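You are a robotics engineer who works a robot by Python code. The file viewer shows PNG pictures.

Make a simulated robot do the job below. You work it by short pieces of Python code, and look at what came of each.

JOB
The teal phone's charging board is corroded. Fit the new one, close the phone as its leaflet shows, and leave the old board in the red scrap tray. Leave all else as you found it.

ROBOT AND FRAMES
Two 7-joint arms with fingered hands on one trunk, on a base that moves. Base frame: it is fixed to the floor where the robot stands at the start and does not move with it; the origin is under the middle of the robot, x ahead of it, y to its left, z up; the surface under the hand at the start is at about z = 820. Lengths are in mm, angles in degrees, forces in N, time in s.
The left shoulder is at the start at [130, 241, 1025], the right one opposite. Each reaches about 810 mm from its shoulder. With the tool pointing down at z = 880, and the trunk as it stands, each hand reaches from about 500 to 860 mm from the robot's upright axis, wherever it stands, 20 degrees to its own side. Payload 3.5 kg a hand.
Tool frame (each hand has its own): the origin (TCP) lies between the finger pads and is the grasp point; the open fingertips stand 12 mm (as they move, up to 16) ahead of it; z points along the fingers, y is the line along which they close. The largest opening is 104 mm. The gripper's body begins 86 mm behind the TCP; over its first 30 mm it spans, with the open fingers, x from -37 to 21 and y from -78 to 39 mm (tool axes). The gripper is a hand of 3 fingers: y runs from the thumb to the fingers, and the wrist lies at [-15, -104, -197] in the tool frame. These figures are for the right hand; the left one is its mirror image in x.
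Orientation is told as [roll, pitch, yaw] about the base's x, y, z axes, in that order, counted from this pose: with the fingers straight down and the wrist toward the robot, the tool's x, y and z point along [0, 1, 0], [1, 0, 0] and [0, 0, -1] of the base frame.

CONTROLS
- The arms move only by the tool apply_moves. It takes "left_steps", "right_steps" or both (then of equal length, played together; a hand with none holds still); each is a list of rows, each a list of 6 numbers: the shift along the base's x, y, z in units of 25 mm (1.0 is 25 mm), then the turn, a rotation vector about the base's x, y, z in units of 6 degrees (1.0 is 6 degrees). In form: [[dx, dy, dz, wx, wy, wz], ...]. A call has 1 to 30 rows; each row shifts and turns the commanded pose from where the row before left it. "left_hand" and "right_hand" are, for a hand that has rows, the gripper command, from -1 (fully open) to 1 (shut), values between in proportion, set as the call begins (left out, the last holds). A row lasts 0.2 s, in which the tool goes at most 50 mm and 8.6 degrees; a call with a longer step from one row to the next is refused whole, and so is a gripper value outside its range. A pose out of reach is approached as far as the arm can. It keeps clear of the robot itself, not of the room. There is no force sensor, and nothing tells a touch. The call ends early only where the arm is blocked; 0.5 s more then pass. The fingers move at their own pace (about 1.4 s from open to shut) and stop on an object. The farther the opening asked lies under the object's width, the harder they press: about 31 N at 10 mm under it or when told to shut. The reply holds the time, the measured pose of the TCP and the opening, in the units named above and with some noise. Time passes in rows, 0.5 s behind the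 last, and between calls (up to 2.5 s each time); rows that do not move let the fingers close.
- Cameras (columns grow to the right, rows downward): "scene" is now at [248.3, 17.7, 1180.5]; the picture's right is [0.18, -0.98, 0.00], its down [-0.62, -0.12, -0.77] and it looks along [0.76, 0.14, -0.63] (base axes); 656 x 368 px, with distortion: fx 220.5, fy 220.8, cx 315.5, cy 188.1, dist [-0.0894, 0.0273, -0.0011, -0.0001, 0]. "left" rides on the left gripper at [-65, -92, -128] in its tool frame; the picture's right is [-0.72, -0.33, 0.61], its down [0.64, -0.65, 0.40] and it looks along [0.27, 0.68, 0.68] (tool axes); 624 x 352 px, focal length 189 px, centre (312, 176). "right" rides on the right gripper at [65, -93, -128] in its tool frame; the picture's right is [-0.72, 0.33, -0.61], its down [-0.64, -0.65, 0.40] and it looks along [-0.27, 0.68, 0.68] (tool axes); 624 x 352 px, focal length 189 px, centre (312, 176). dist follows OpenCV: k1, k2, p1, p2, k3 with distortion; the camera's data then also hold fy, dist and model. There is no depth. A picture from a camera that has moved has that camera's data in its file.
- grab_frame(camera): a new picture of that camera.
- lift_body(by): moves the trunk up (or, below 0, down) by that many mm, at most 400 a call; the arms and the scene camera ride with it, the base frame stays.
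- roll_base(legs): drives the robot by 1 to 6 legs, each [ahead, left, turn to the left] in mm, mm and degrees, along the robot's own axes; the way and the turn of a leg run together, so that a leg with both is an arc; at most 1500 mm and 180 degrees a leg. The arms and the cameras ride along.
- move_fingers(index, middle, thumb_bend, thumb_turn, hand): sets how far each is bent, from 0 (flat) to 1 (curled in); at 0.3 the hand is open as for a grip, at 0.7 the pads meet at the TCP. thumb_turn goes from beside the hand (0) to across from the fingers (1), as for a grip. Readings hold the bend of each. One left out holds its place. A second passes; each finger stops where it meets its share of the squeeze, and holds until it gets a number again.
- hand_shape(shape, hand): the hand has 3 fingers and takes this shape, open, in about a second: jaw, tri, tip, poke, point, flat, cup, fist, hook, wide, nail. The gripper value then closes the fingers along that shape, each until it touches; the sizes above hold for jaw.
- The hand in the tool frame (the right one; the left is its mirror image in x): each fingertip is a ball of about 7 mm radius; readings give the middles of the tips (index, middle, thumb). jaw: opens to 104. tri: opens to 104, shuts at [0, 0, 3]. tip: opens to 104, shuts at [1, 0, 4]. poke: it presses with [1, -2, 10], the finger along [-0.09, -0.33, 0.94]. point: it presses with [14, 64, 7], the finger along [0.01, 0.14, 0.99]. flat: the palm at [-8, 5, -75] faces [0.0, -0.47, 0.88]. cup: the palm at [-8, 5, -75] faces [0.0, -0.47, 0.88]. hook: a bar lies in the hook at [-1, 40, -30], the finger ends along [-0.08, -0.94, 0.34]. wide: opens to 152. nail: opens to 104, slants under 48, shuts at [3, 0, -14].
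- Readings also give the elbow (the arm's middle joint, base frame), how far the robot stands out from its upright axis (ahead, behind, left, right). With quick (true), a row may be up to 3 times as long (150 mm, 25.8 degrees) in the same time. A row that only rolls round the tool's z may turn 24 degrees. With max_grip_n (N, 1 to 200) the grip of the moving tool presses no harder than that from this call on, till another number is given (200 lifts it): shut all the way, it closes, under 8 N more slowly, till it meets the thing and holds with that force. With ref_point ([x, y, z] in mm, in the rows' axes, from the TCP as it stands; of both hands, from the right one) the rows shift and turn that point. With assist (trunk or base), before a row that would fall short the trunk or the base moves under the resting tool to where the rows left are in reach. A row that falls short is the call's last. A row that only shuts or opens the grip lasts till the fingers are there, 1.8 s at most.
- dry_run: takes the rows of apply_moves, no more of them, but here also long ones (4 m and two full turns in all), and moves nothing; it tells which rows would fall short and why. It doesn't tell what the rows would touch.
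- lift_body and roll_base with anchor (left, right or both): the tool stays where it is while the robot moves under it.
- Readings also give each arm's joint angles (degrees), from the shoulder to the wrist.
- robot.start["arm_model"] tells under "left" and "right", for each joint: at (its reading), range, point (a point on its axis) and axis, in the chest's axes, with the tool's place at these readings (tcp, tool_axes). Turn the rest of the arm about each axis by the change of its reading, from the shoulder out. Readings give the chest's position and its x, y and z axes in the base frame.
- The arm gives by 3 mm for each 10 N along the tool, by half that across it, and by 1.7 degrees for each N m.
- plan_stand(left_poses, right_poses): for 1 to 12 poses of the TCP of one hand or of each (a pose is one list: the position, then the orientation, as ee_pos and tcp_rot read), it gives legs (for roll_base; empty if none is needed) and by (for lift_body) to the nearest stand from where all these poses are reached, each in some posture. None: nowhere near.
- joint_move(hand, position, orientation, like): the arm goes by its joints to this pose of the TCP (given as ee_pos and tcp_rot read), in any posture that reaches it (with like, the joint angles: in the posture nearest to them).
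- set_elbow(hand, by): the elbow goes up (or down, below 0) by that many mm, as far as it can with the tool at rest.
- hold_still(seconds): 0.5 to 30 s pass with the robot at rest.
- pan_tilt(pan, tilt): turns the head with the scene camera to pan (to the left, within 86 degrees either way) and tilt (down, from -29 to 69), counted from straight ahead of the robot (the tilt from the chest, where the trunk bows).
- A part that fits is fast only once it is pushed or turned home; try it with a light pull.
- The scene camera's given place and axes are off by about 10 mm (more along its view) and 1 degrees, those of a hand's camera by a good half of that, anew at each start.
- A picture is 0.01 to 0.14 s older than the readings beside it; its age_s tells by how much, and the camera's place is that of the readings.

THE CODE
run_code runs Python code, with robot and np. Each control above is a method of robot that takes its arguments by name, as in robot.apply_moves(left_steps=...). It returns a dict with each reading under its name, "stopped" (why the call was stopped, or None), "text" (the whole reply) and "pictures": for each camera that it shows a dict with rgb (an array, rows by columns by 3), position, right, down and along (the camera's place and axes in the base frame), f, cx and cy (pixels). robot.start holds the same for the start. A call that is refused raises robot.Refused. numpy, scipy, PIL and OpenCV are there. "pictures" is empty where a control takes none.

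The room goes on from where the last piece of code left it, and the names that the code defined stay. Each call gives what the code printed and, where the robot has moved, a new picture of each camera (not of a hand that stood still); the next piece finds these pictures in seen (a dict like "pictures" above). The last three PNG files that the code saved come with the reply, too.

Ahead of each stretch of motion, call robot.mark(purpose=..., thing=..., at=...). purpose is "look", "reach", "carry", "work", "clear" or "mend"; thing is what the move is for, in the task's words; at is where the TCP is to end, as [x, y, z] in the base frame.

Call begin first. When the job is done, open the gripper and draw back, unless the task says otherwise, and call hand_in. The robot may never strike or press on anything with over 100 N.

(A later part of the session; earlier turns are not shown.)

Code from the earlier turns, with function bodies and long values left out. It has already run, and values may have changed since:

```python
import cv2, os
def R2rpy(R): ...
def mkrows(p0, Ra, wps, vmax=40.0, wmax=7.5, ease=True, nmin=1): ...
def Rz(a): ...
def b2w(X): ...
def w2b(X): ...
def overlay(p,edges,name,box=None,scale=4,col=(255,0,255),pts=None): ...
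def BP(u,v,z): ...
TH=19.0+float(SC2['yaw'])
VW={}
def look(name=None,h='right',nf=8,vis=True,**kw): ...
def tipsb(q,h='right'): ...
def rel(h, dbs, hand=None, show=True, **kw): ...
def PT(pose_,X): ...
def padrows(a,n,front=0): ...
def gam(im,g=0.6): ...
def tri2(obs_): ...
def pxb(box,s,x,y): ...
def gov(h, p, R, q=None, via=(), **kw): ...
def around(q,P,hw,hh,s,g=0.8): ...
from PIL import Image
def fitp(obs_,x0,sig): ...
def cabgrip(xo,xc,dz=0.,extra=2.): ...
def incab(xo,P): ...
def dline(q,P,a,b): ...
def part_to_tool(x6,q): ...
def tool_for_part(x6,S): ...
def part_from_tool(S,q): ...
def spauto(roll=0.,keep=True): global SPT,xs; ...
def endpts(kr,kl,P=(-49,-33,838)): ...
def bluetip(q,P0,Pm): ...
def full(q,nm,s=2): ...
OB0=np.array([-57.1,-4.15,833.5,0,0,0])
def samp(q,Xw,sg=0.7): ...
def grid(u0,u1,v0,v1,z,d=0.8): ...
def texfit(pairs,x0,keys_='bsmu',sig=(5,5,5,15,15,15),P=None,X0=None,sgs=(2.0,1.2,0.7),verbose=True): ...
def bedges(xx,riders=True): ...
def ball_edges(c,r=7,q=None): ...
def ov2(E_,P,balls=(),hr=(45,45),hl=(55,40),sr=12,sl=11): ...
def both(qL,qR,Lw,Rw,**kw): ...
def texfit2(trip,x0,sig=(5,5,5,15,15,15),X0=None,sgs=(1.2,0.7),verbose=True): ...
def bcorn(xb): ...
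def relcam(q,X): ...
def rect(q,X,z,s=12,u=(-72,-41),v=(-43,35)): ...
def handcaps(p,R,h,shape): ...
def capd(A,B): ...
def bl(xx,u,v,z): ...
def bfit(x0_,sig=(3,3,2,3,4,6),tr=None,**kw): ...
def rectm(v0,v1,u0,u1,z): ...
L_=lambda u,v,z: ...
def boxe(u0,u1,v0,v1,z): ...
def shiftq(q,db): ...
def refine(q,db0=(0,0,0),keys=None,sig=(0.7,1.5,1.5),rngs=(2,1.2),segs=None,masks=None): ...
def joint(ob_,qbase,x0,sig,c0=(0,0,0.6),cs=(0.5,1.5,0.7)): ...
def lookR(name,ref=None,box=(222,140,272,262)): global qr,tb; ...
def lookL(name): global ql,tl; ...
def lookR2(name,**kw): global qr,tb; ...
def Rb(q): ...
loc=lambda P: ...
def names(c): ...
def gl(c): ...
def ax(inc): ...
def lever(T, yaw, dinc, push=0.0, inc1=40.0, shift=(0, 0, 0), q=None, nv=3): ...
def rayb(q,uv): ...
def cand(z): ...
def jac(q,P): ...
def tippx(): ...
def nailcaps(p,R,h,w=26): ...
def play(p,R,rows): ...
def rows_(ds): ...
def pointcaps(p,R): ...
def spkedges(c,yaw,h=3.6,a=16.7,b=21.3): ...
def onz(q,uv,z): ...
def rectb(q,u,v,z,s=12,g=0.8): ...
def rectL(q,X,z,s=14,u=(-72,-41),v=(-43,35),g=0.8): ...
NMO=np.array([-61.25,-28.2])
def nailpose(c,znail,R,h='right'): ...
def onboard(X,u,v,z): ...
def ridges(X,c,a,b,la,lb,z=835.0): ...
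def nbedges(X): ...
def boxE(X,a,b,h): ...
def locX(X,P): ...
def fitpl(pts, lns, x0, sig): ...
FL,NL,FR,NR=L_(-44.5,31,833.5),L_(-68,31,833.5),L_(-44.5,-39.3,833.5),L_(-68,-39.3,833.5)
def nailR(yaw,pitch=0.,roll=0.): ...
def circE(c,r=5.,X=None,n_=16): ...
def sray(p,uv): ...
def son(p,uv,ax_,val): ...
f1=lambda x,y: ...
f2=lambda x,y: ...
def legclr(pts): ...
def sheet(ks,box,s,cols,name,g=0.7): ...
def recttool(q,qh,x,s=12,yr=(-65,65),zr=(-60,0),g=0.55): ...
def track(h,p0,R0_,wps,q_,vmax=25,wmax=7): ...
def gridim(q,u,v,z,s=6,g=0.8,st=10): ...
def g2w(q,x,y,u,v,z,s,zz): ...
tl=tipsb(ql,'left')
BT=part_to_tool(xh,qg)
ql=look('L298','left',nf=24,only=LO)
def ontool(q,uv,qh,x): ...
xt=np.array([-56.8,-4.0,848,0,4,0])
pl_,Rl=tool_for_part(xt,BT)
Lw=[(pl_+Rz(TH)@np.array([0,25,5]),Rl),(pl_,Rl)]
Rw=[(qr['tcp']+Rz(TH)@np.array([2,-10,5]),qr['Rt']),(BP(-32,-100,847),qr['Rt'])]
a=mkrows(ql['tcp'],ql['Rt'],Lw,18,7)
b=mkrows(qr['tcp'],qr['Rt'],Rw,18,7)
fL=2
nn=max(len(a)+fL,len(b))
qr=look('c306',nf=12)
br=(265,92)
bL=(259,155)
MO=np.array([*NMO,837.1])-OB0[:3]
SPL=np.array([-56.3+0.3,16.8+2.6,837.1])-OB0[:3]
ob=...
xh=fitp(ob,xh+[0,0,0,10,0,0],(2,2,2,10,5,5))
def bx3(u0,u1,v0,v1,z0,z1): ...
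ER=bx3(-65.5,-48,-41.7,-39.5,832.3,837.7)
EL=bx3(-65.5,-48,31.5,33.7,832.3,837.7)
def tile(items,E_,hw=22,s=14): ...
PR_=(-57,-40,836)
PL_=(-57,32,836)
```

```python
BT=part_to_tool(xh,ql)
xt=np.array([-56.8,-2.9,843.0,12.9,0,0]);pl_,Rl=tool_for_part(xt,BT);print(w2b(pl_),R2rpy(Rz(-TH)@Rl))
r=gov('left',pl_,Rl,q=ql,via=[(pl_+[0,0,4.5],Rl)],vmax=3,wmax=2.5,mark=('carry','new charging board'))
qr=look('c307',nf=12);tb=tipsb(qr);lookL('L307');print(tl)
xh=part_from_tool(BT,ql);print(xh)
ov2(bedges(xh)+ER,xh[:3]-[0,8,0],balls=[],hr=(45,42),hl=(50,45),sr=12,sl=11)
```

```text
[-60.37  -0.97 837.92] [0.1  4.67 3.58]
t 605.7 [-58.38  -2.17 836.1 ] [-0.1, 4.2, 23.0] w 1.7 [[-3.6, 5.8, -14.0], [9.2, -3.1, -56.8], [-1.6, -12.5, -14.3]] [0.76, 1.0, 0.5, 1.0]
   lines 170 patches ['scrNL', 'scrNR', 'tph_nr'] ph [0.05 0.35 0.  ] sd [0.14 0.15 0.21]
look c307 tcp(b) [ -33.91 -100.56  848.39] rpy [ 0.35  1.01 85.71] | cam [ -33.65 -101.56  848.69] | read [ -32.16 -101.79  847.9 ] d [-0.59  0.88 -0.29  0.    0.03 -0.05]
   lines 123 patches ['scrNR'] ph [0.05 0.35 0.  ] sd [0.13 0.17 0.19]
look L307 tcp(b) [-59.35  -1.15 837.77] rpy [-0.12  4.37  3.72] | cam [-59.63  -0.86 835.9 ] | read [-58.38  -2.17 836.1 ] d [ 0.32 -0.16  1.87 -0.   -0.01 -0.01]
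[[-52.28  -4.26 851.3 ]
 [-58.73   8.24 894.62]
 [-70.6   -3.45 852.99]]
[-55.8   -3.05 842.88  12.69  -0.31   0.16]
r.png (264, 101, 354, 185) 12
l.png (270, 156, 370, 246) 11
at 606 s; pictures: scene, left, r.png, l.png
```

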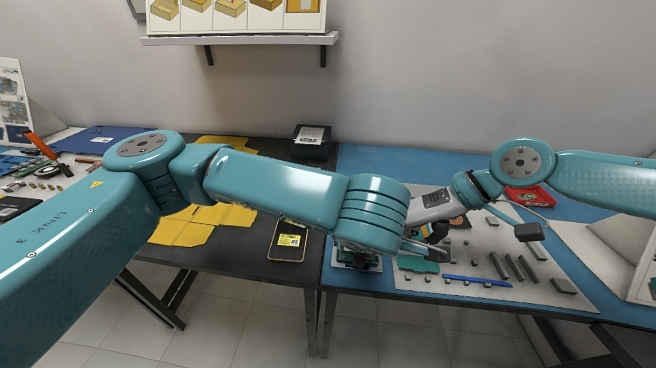

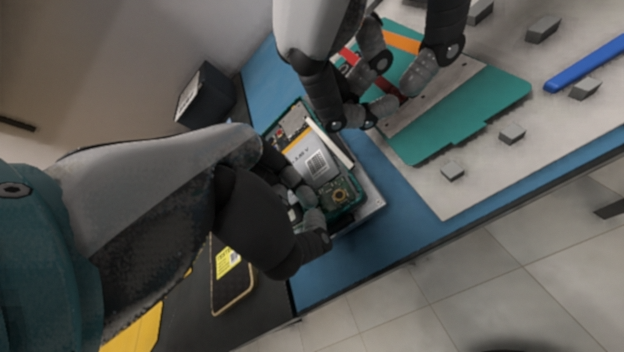

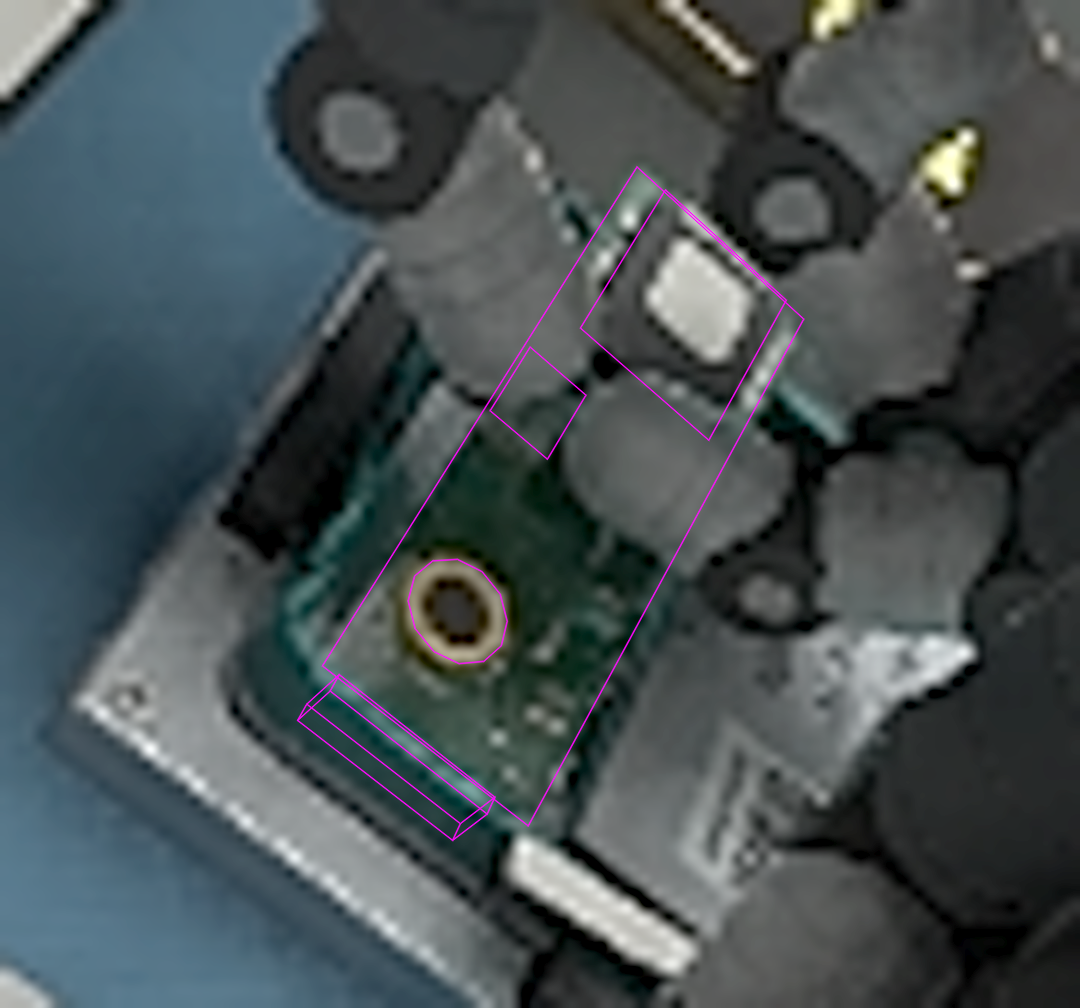

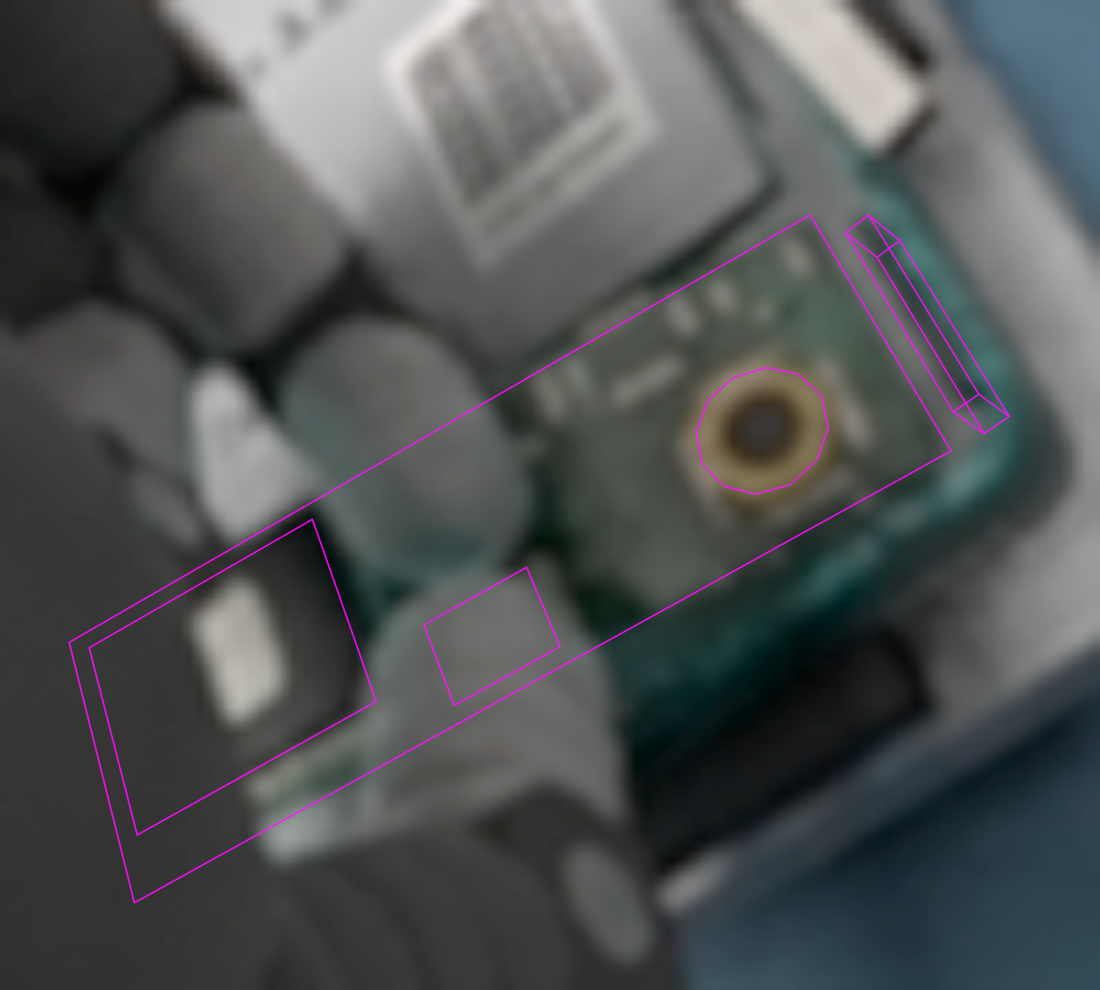

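```python
rel('left',[(-0.6,-0.9,-0.6),(-0.45,-0.9,-0.9),(0,0,-1.5)])
qr=look('c308',nf=12);tb=tipsb(qr);lookL('L308');print(tl)
xh=part_from_tool(BT,ql);print(xh)
ov2(bedges(xh)+ER,xh[:3]-[0,8,0],balls=[],hr=(45,42),hl=(50,45),sr=12,sl=11)
```

```text
t 607.5 stop None [-61.71  -2.92 835.  ] [-0.1, 4.2, 23.0] w 1.7 [[-3.6, 5.8, -14.0], [9.2, -3.1, -56.8], [-1.6, -12.5, -14.3]]
   lines 169 patches ['scrNR'] ph [0.05 0.35 0.  ] sd [0.14 0.14 0.21]
look c308 tcp(b) [ -33.86 -100.64  848.39] rpy [ 0.36  1.01 85.67] | cam [ -33.64 -101.56  848.69] | read [ -32.16 -101.79  847.9 ] d [-0.57  0.85 -0.28  0.    0.04 -0.08]
   lines 123 patches ['scrNR'] ph [0.05 0.35 0.  ] sd [0.13 0.17 0.2 ]
look L308 tcp(b) [-61.59  -2.58 835.95] rpy [-0.15  4.33  3.68] | cam [-60.34  -3.41 834.31] | read [-61.71  -2.92 835.  ] d [-1.39  0.31  1.62  0.   -0.02  0.07]
[[-54.54  -5.7  849.48]
 [-61.     6.82 892.8 ]
 [-72.85  -4.87 851.16]]
[-58.05  -4.49 841.06  12.67  -0.35   0.12]
r.png (261, 102, 351, 186) 12
l.png (270, 156, 370, 246) 11
at 608 s; pictures: scene, r.png, l.png
```

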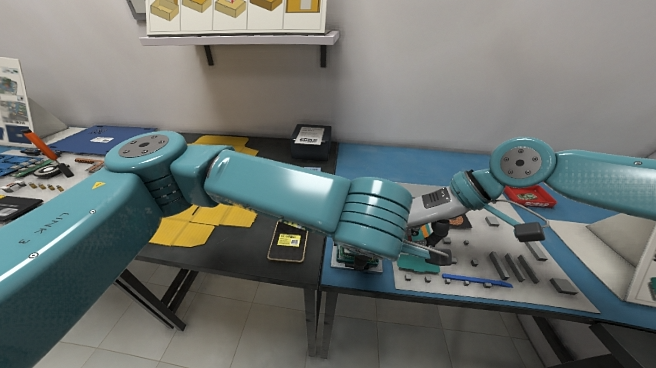

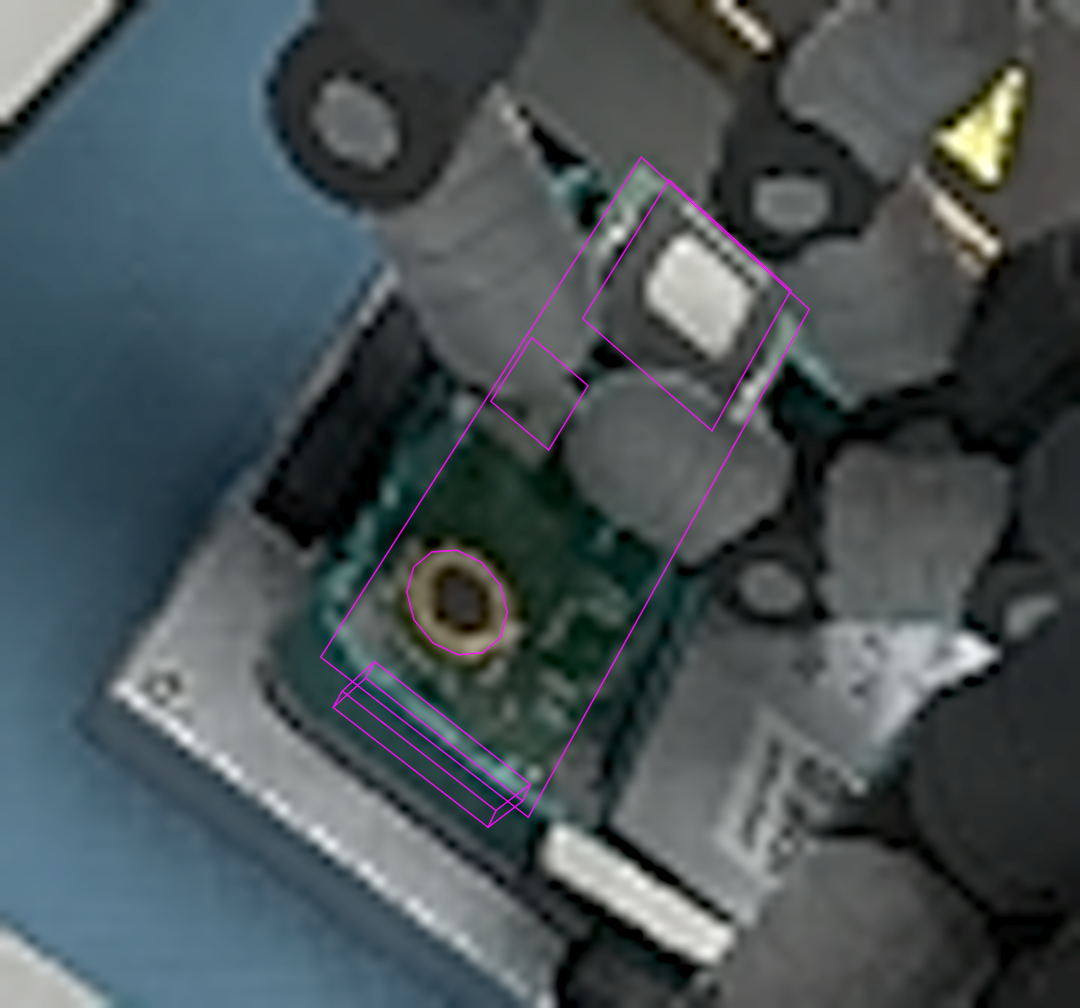

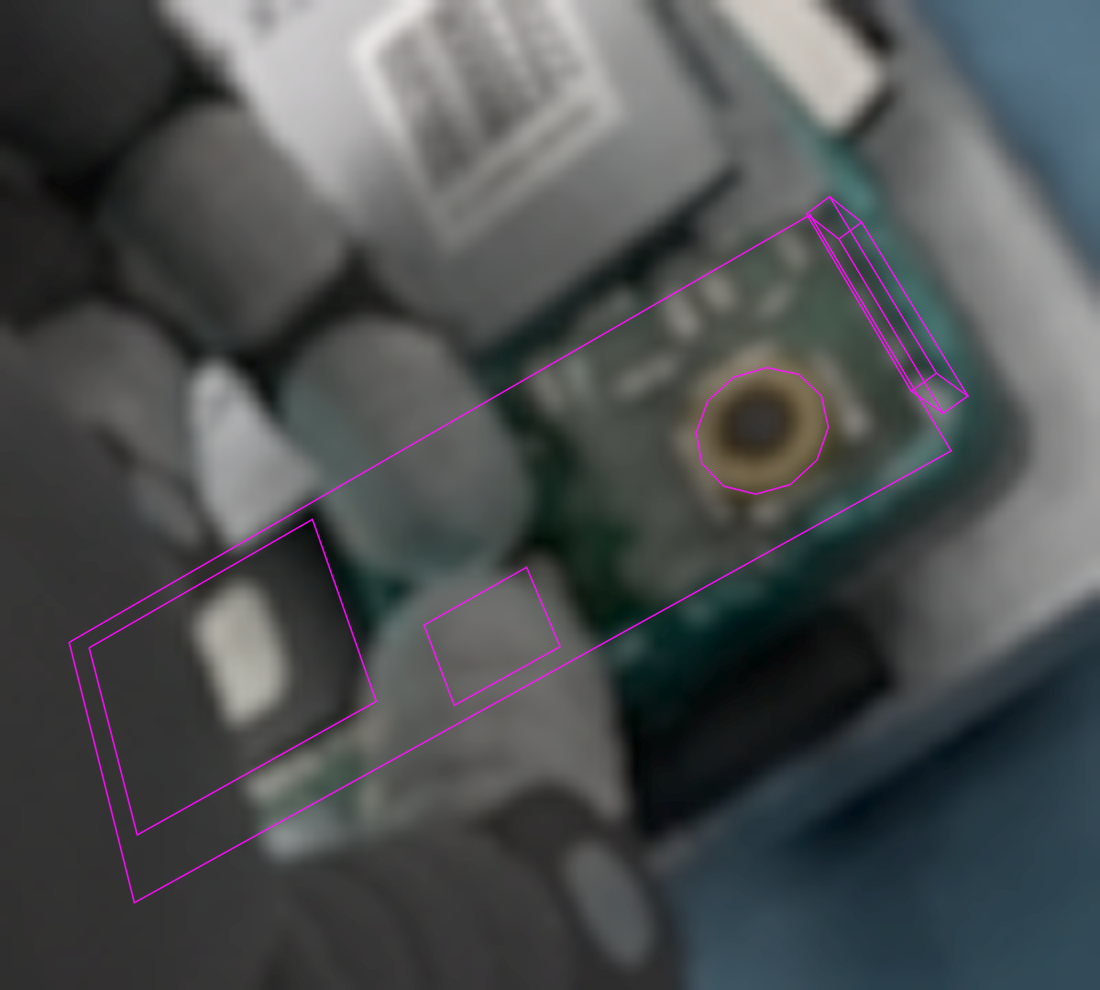

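```python
import inspect
qr=look('c309');tb=tipsb(qr);lookL('L309')
print(tb,tl)
x_=part_from_tool(BT,ql);print(x_.round(2))
print(FL,NL,FR,NR,MO,SPL,xh)
ov2(nbedges(x_),b2w(np.array([-57,-5,838.])),hr=(60,45),hl=(60,40),sr=9,sl=9)
```

```text
lines 170 patches ['scrNR'] ph [0.05 0.35 0.  ] sd [0.14 0.15 0.21]
look c309 tcp(b) [ -33.86 -100.64  848.38] rpy [ 0.36  1.01 85.67] | cam [ -33.64 -101.56  848.69] | read [ -32.16 -101.79  847.9 ] d [-0.58  0.85 -0.28 -0.    0.03 -0.08]
   lines 123 patches ['scrNR'] ph [0.05 0.35 0.  ] sd [0.13 0.17 0.19]
look L309 tcp(b) [-61.6   -2.58 835.96] rpy [-0.15  4.33  3.68] | cam [-60.34  -3.41 834.31] | read [-61.71  -2.92 835.  ] d [-1.4   0.31  1.63  0.   -0.02  0.07]
[[ -38.44  -93.25  860.89]
 [ -25.34 -104.    904.39]
 [ -37.1  -112.87  863.42]] [[-54.54  -5.7  849.49]
 [-61.     6.83 892.81]
 [-72.86  -4.87 851.17]]
[-58.05  -4.49 841.07  12.67  -0.35   0.12]
[12.6  35.15  0.  ] [-10.9   35.15   0.  ] [ 12.6  -35.15   0.  ] [-10.9  -35.15   0.  ] [ -4.15 -24.05   3.6 ] [ 1.1  23.55  3.6 ] [-58.05  -4.49 841.06  12.67  -0.35   0.12]
r.png (443, 217, 563, 307) 9
l.png (152, 26, 272, 106) 9
at 608 s; pictures: r.png, l.png
```

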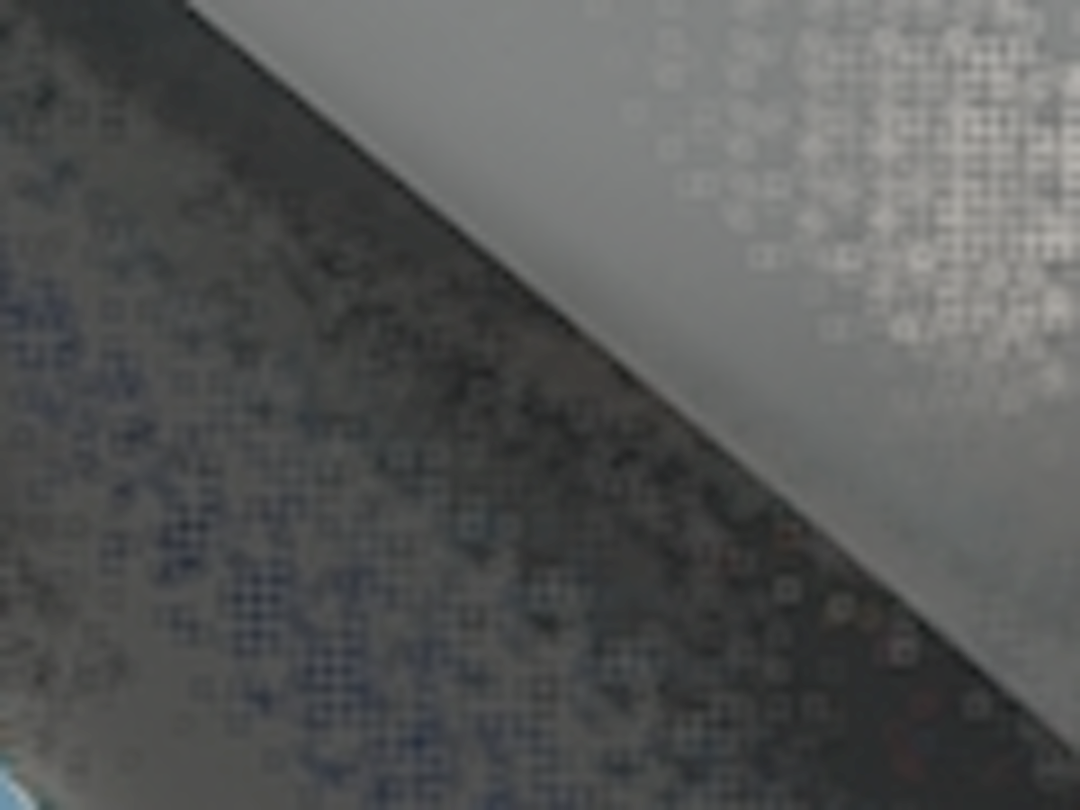

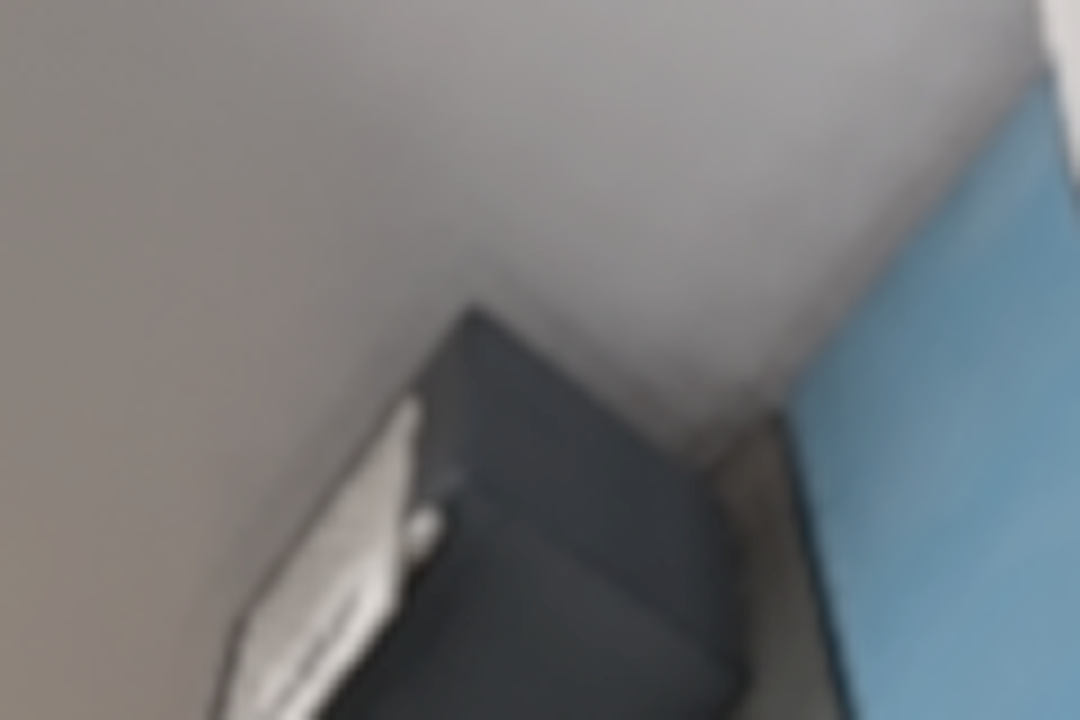

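```python
ov2([],np.array([-57,-5,838.]),hr=(60,45),hl=(60,40),sr=9,sl=9)
Image.fromarray(np.vstack([gam(qr['rgb'],0.7),gam(ql['rgb'],0.7)])).resize((1248,1408),Image.LANCZOS).save('a.png')
```

```text
r.png (247, 97, 367, 187) 9
l.png (255, 166, 375, 246) 9
at 608 s; pictures: r.png, l.png, a.png
```

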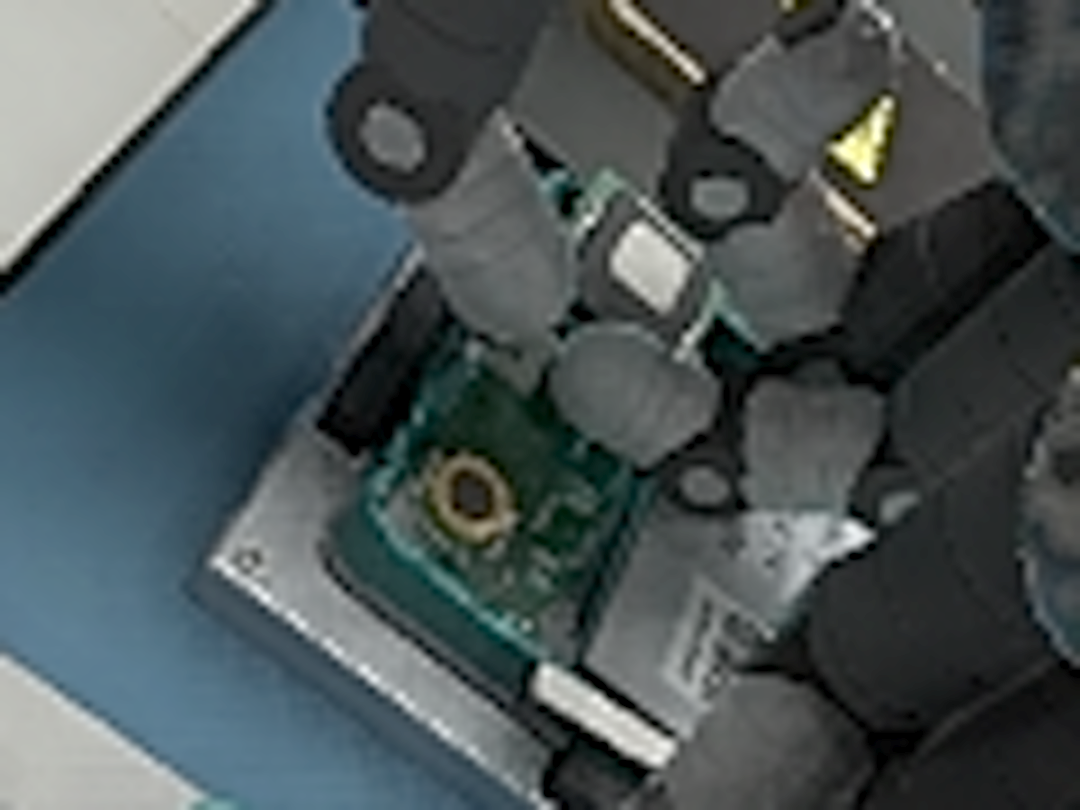

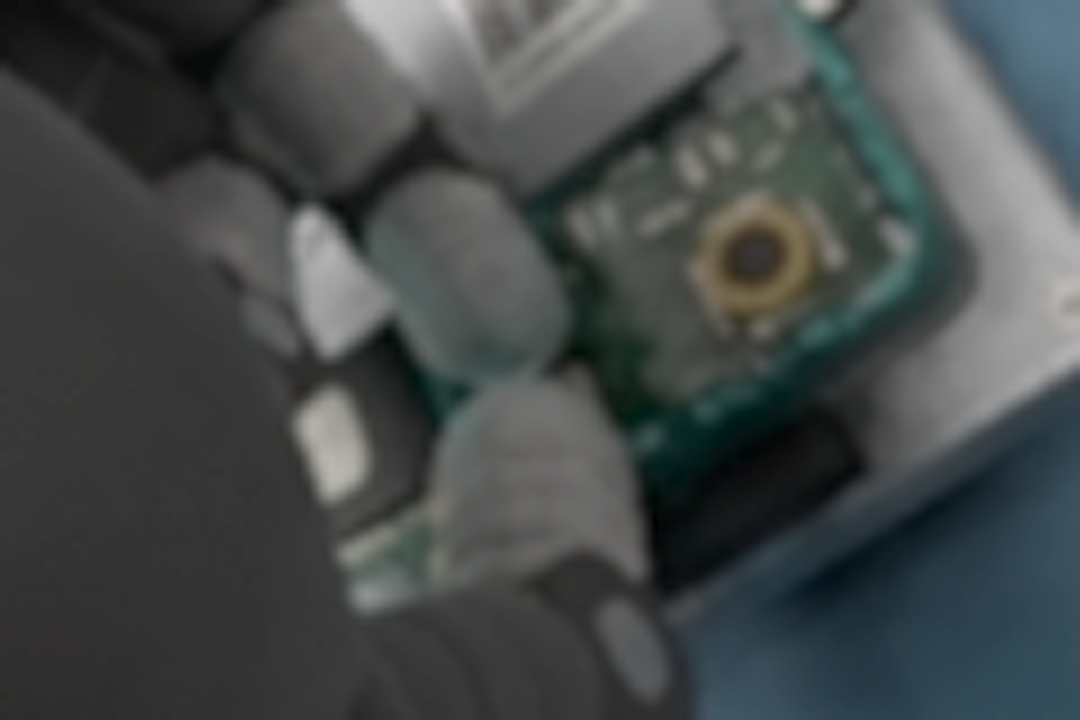

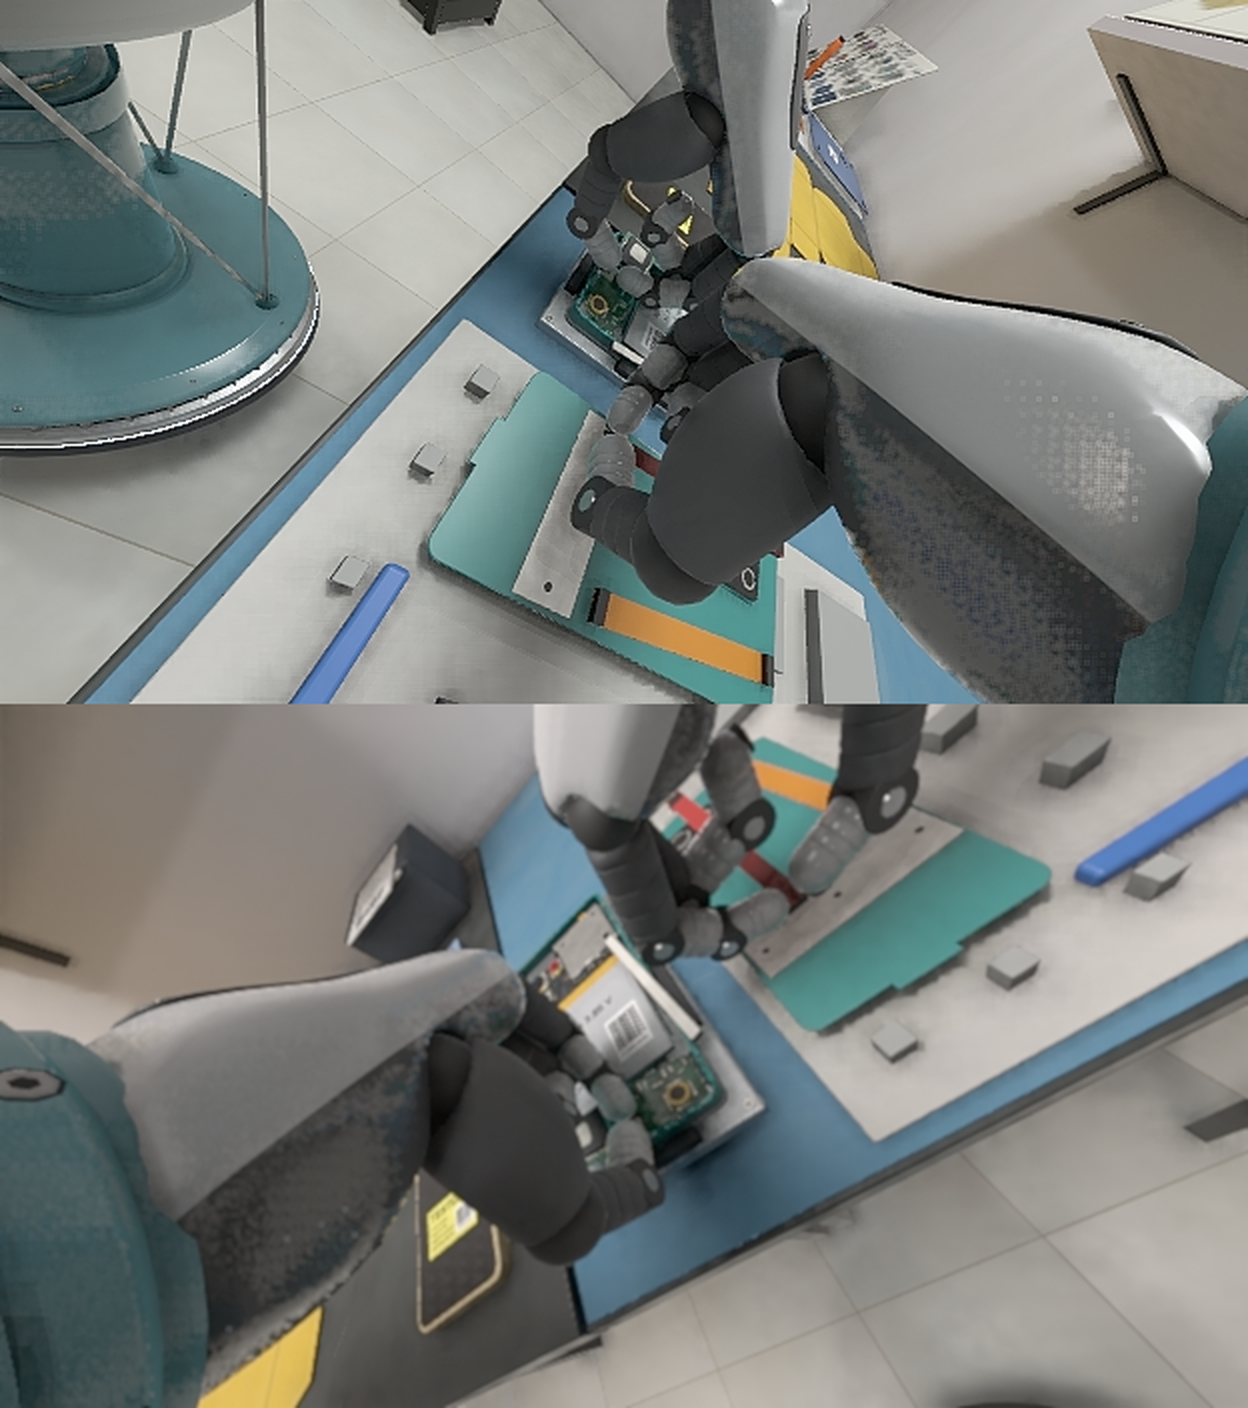

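```python
robot.mark(purpose='carry',thing='new charging board',at=[float(x) for x in b2w(np.array([-60.4,-2.6,834.2]))])
rel('left',[(0.6,0,0),(0.6,0,-0.4),(0,0,-0.7),(0,0,-0.7),(0,0,0)])
qr=look('c310');tb=tipsb(qr);lookL('L310');print(tl)
x_=part_from_tool(BT,ql);print(x_.round(2))
ov2([],np.array([-57,-5,838.]),hr=(45,40),hl=(50,40),sr=11,sl=11)
```

```text
t 608.6 stop None [-60.65  -1.7  831.6 ] [-0.1, 4.2, 23.0] w 1.7 [[-3.6, 5.8, -14.0], [9.2, -3.1, -56.8], [-1.6, -12.5, -14.3]]
   lines 170 patches ['scrNR'] ph [0.05 0.35 0.  ] sd [0.15 0.16 0.21]
look c310 tcp(b) [ -33.88 -100.59  848.38] rpy [ 0.35  1.02 85.67] | cam [ -33.64 -101.56  848.69] | read [ -32.16 -101.79  847.9 ] d [-0.62  0.9  -0.29 -0.    0.03 -0.09]
   lines 125 patches ['scrNR', 'tph_nr'] ph [0.05 0.35 0.  ] sd [0.13 0.17 0.19]
look L310 tcp(b) [-60.8   -2.42 834.18] rpy [-0.2   4.38  3.73] | cam [-61.31  -2.61 832.1 ] | read [-60.65  -1.7  831.6 ] d [ 0.44  0.31  2.07  0.   -0.01  0.03]
[[-53.73  -5.52 847.7 ]
 [-60.17   7.03 891.02]
 [-72.05  -4.71 849.39]]
[-57.25  -4.32 839.28  12.62  -0.31   0.17]
r.png (262, 102, 352, 182) 11
l.png (264, 166, 364, 246) 11
at 609 s; pictures: scene, r.png, l.png
```

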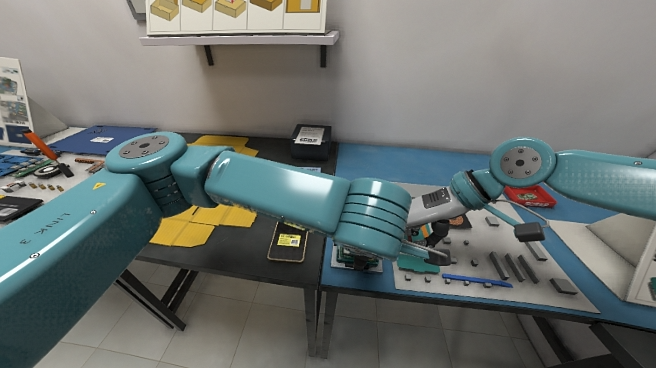

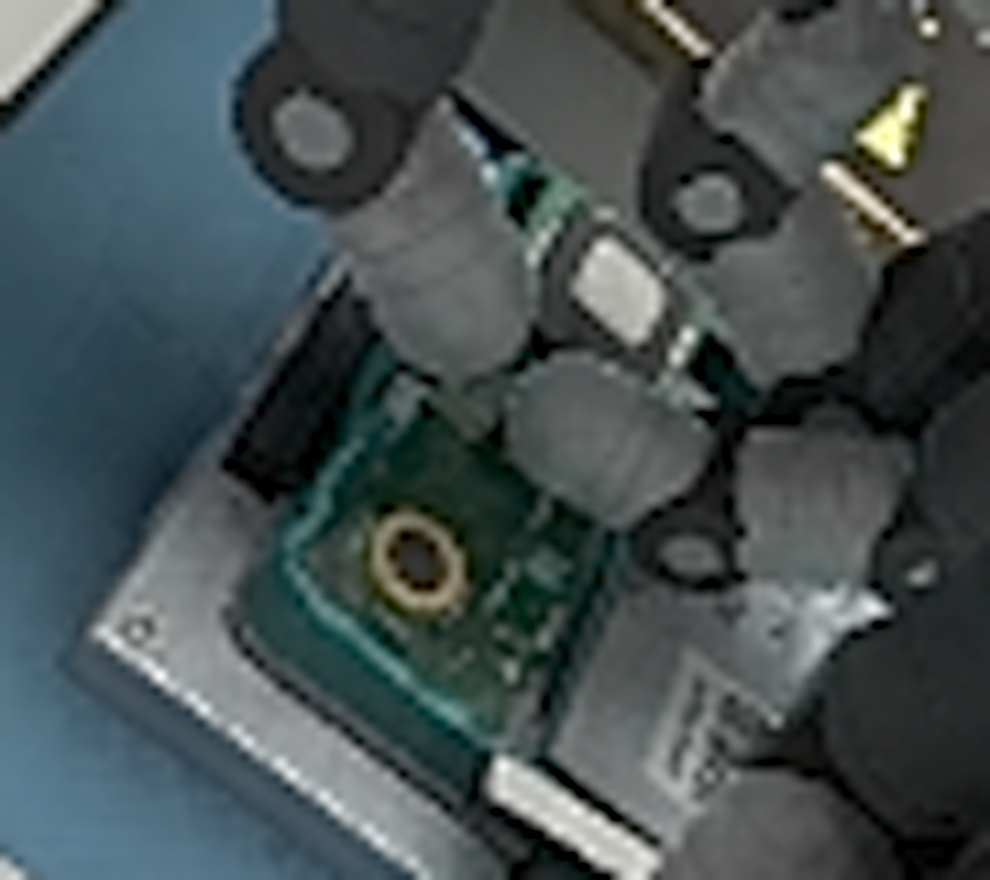

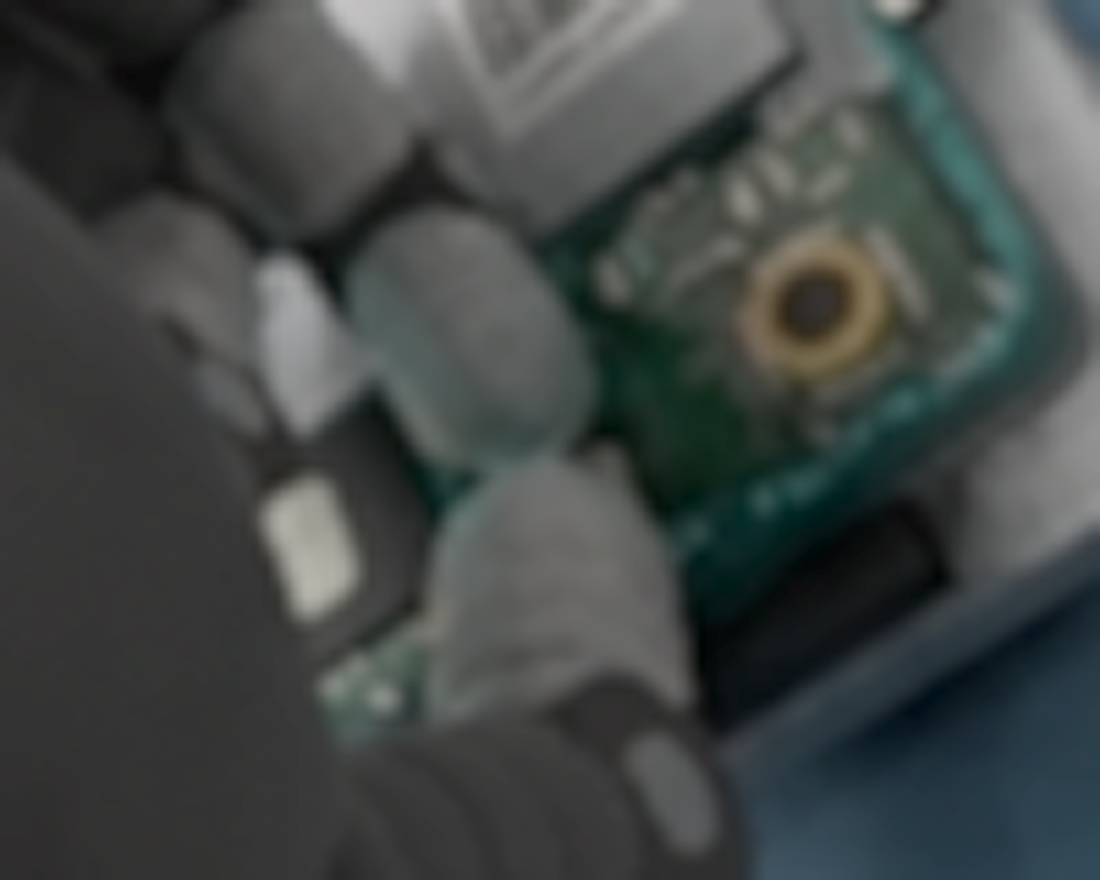

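```python
br=(262,102,352,182);bl_=(264,166,364,246)
ob=[(qr,pxb(br,11,415,563),MO),(qr,pxb(br,11,615,289),SPL),(ql,pxb(bl_,11,815,305),MO),(ql,pxb(bl_,11,309,548),SPL)]
xh=fitp(ob,[-57.25,-4.3,839.3,9.5,0,0],[2,2,2,5,2,3])
print(w2b(PT(xh,np.array([FL,NL,FR,NR]))).round(1))
ov2(nbedges(xh),np.array([-57,-5,838.]),hr=(45,40),hl=(50,40),sr=11,sl=11)
```

```text
fit [-56.84  -6.1  839.26   5.47   0.15  -0.9 ] res [-0.  -0.5  0.2  1.6  1.  -0.7 -1.4  1.3]
[[-43.7  28.7 842.6]
 [-67.2  29.1 842.6]
 [-44.8 -41.3 835.9]
 [-68.3 -40.9 835.9]]
r.png (262, 102, 352, 182) 11
l.png (264, 166, 364, 246) 11
at 609 s; pictures: r.png, l.png
```

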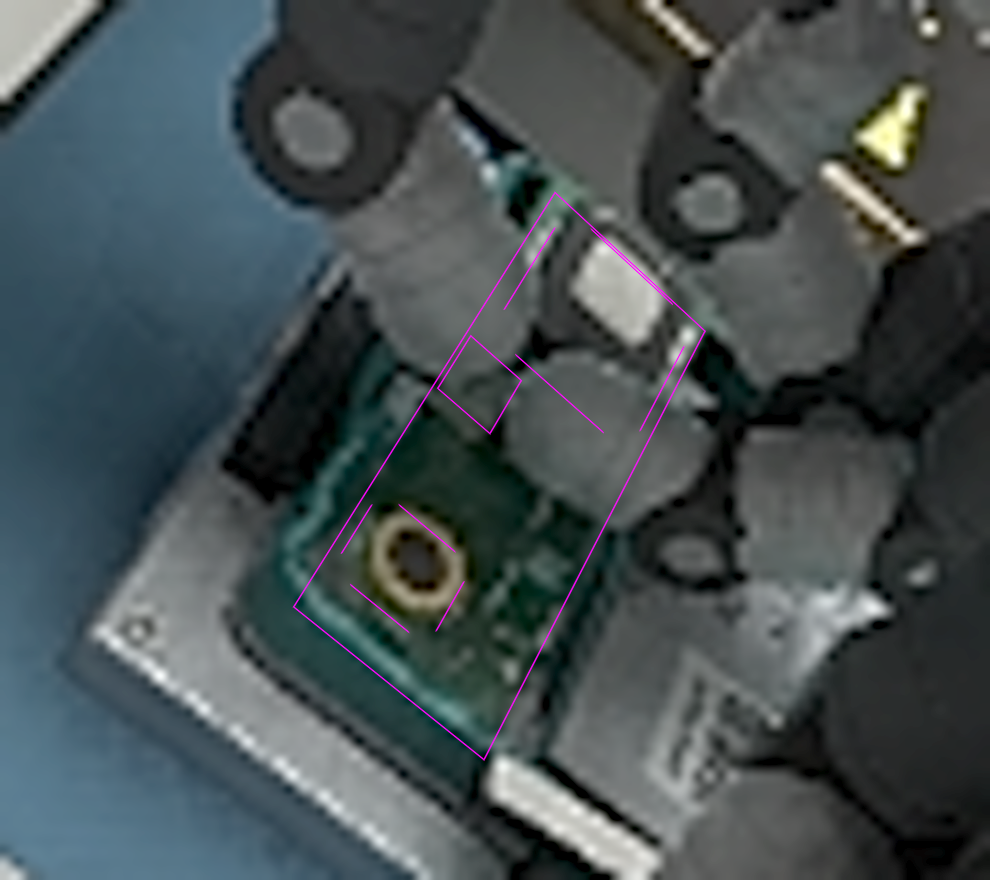

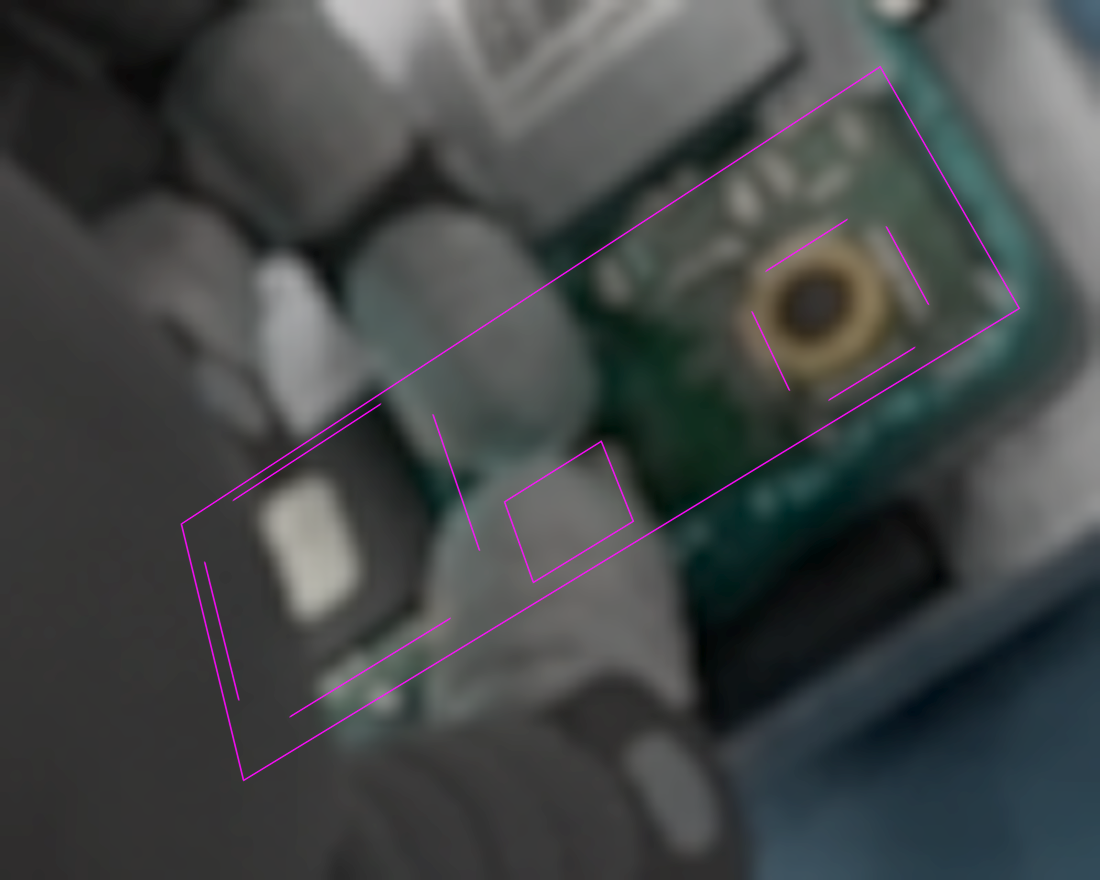

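```python
b1=(247,97,367,187);b2=(255,166,375,246)
q1,q2=VW['c309'],VW['L309']
ob0=[(q1,pxb(b1,9,470,492),MO),(q1,pxb(b1,9,648,266),SPL),(q2,pxb(b2,9,755,258),MO),(q2,pxb(b2,9,333,445),SPL)]
x0_=fitp(ob0,[-58.05,-4.5,841.1,12,0,0],[2,2,2,5,2,3])
print(w2b(PT(x0_,np.array([FL,NL,FR,NR]))).round(1))
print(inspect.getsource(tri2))
for o in (ob0,ob):
    print(tri2(o[0][0],o[0][1],o[2][0],o[2][1]),tri2(o[1][0],o[1][1],o[3][0],o[3][1]))
print(w2b(qr['position']),w2b(ql['position']))
```

```text
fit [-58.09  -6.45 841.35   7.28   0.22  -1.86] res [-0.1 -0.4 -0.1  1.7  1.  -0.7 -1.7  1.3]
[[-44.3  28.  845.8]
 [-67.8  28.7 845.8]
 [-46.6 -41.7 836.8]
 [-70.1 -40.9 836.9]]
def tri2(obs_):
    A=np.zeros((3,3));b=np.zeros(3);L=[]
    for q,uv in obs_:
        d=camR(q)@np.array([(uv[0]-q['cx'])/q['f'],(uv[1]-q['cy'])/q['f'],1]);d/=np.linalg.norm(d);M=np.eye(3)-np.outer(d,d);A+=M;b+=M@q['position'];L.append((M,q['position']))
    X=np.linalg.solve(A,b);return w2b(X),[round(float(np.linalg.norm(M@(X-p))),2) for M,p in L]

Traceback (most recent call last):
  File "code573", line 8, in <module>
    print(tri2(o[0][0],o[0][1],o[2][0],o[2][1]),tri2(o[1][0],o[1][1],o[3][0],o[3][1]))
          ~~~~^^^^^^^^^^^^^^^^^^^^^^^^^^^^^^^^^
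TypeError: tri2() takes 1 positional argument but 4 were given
at 609 s; pictures: none, as the robot has not moved
```

```python
for o in (ob0,ob):
    a_=tri2([o[0][:2],o[2][:2]]);b_=tri2([o[1][:2],o[3][:2]]);print(a_,b_,np.linalg.norm(a_[0]-b_[0]),np.linalg.norm(MO-SPL))
print(w2b(qr['position']),w2b(ql['position']))
print(ER,EL)
i1=gridim(qr,(-78,-35),(-50,-5),835,s=16,g=0.7,st=5);i2=gridim(ql,(-78,-35),(-50,-5),835,s=16,g=0.7,st=5)
Image.fromarray(np.hstack([i1,i2])).save('a.png')
```

```text
(array([-62.17, -29.14, 840.25]), [0.1, 0.1]) (array([-58.99,  11.36, 852.65]), [0.44, 0.44]) 42.46982338452318 47.88864688002784
(array([-60.51, -28.9 , 838.88]), [0.16, 0.16]) (array([-58.07,  12.15, 849.66]), [0.13, 0.13]) 42.51432420377418 47.88864688002784
[ -97.9  -174.74  975.86] [-136.15  -67.95  965.51]
[(array([601.91, 109.04, 837.7 ]), array([618.43, 114.81, 837.7 ])), (array([618.43, 114.81, 837.7 ]), array([617.71, 116.88, 837.7 ])), (array([617.71, 116.88, 837.7 ]), array([601.19, 111.11, 837.7 ])), (array([601.19, 111.11, 837.7 ]), array([601.91, 109.04, 837.7 ])), (array([601.91, 109.04, 832.3 ]), array([618.43, 114.81, 832.3 ])), (array([618.43, 114.81, 832.3 ]), array([617.71, 116.88, 832.3 ])), (array([617.71, 116.88, 832.3 ]), array([601.19, 111.11, 832.3 ])), (array([601.19, 111.11, 832.3 ]), array([601.91, 109.04, 832.3 ])), (array([601.91, 109.04, 837.7 ]), array([601.91, 109.04, 832.3 ])), (array([618.43, 114.81, 837.7 ]), array([618.43, 114.81, 832.3 ])), (array([617.71, 116.88, 837.7 ]), array([617.71, 116.88, 832.3 ])), (array([601.19, 111.11, 837.7 ]), array([601.19, 111.11, 832.3 ]))] [(array([577.78, 178.14, 837.7 ]), array([594.3 , 183.91, 837.7 ])), (array([594.3 , 183.91, 837.7 ]), array([593.57, 185.99, 837.7 ])), (array([593.57, 185.99, 837.7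 ]), array([577.05, 180.22, 837.7 ])), (array([577.05, 180.22, 837.7 ]), array([577.78, 178.14, 837.7 ])), (array([577.78, 178.14, 832.3 ]), array([594.3 , 183.91, 832.3 ])), (array([594.3 , 183.91, 832.3 ]), array([593.57, 185.99, 832.3 ])), (array([593.57, 185.99, 832.3 ]), array([577.05, 180.22, 832.3 ])), (array([577.05, 180.22, 832.3 ]), array([577.78, 178.14, 832.3 ])), (array([577.78, 178.14, 837.7 ]), array([577.78, 178.14, 832.3 ])), (array([594.3 , 183.91, 837.7 ]), array([594.3 , 183.91, 832.3 ])), (array([593.57, 185.99, 837.7 ]), array([593.57, 185.99, 832.3 ])), (array([577.05, 180.22, 837.7 ]), array([577.05, 180.22, 832.3 ]))]
at 609 s; pictures: a.png
```

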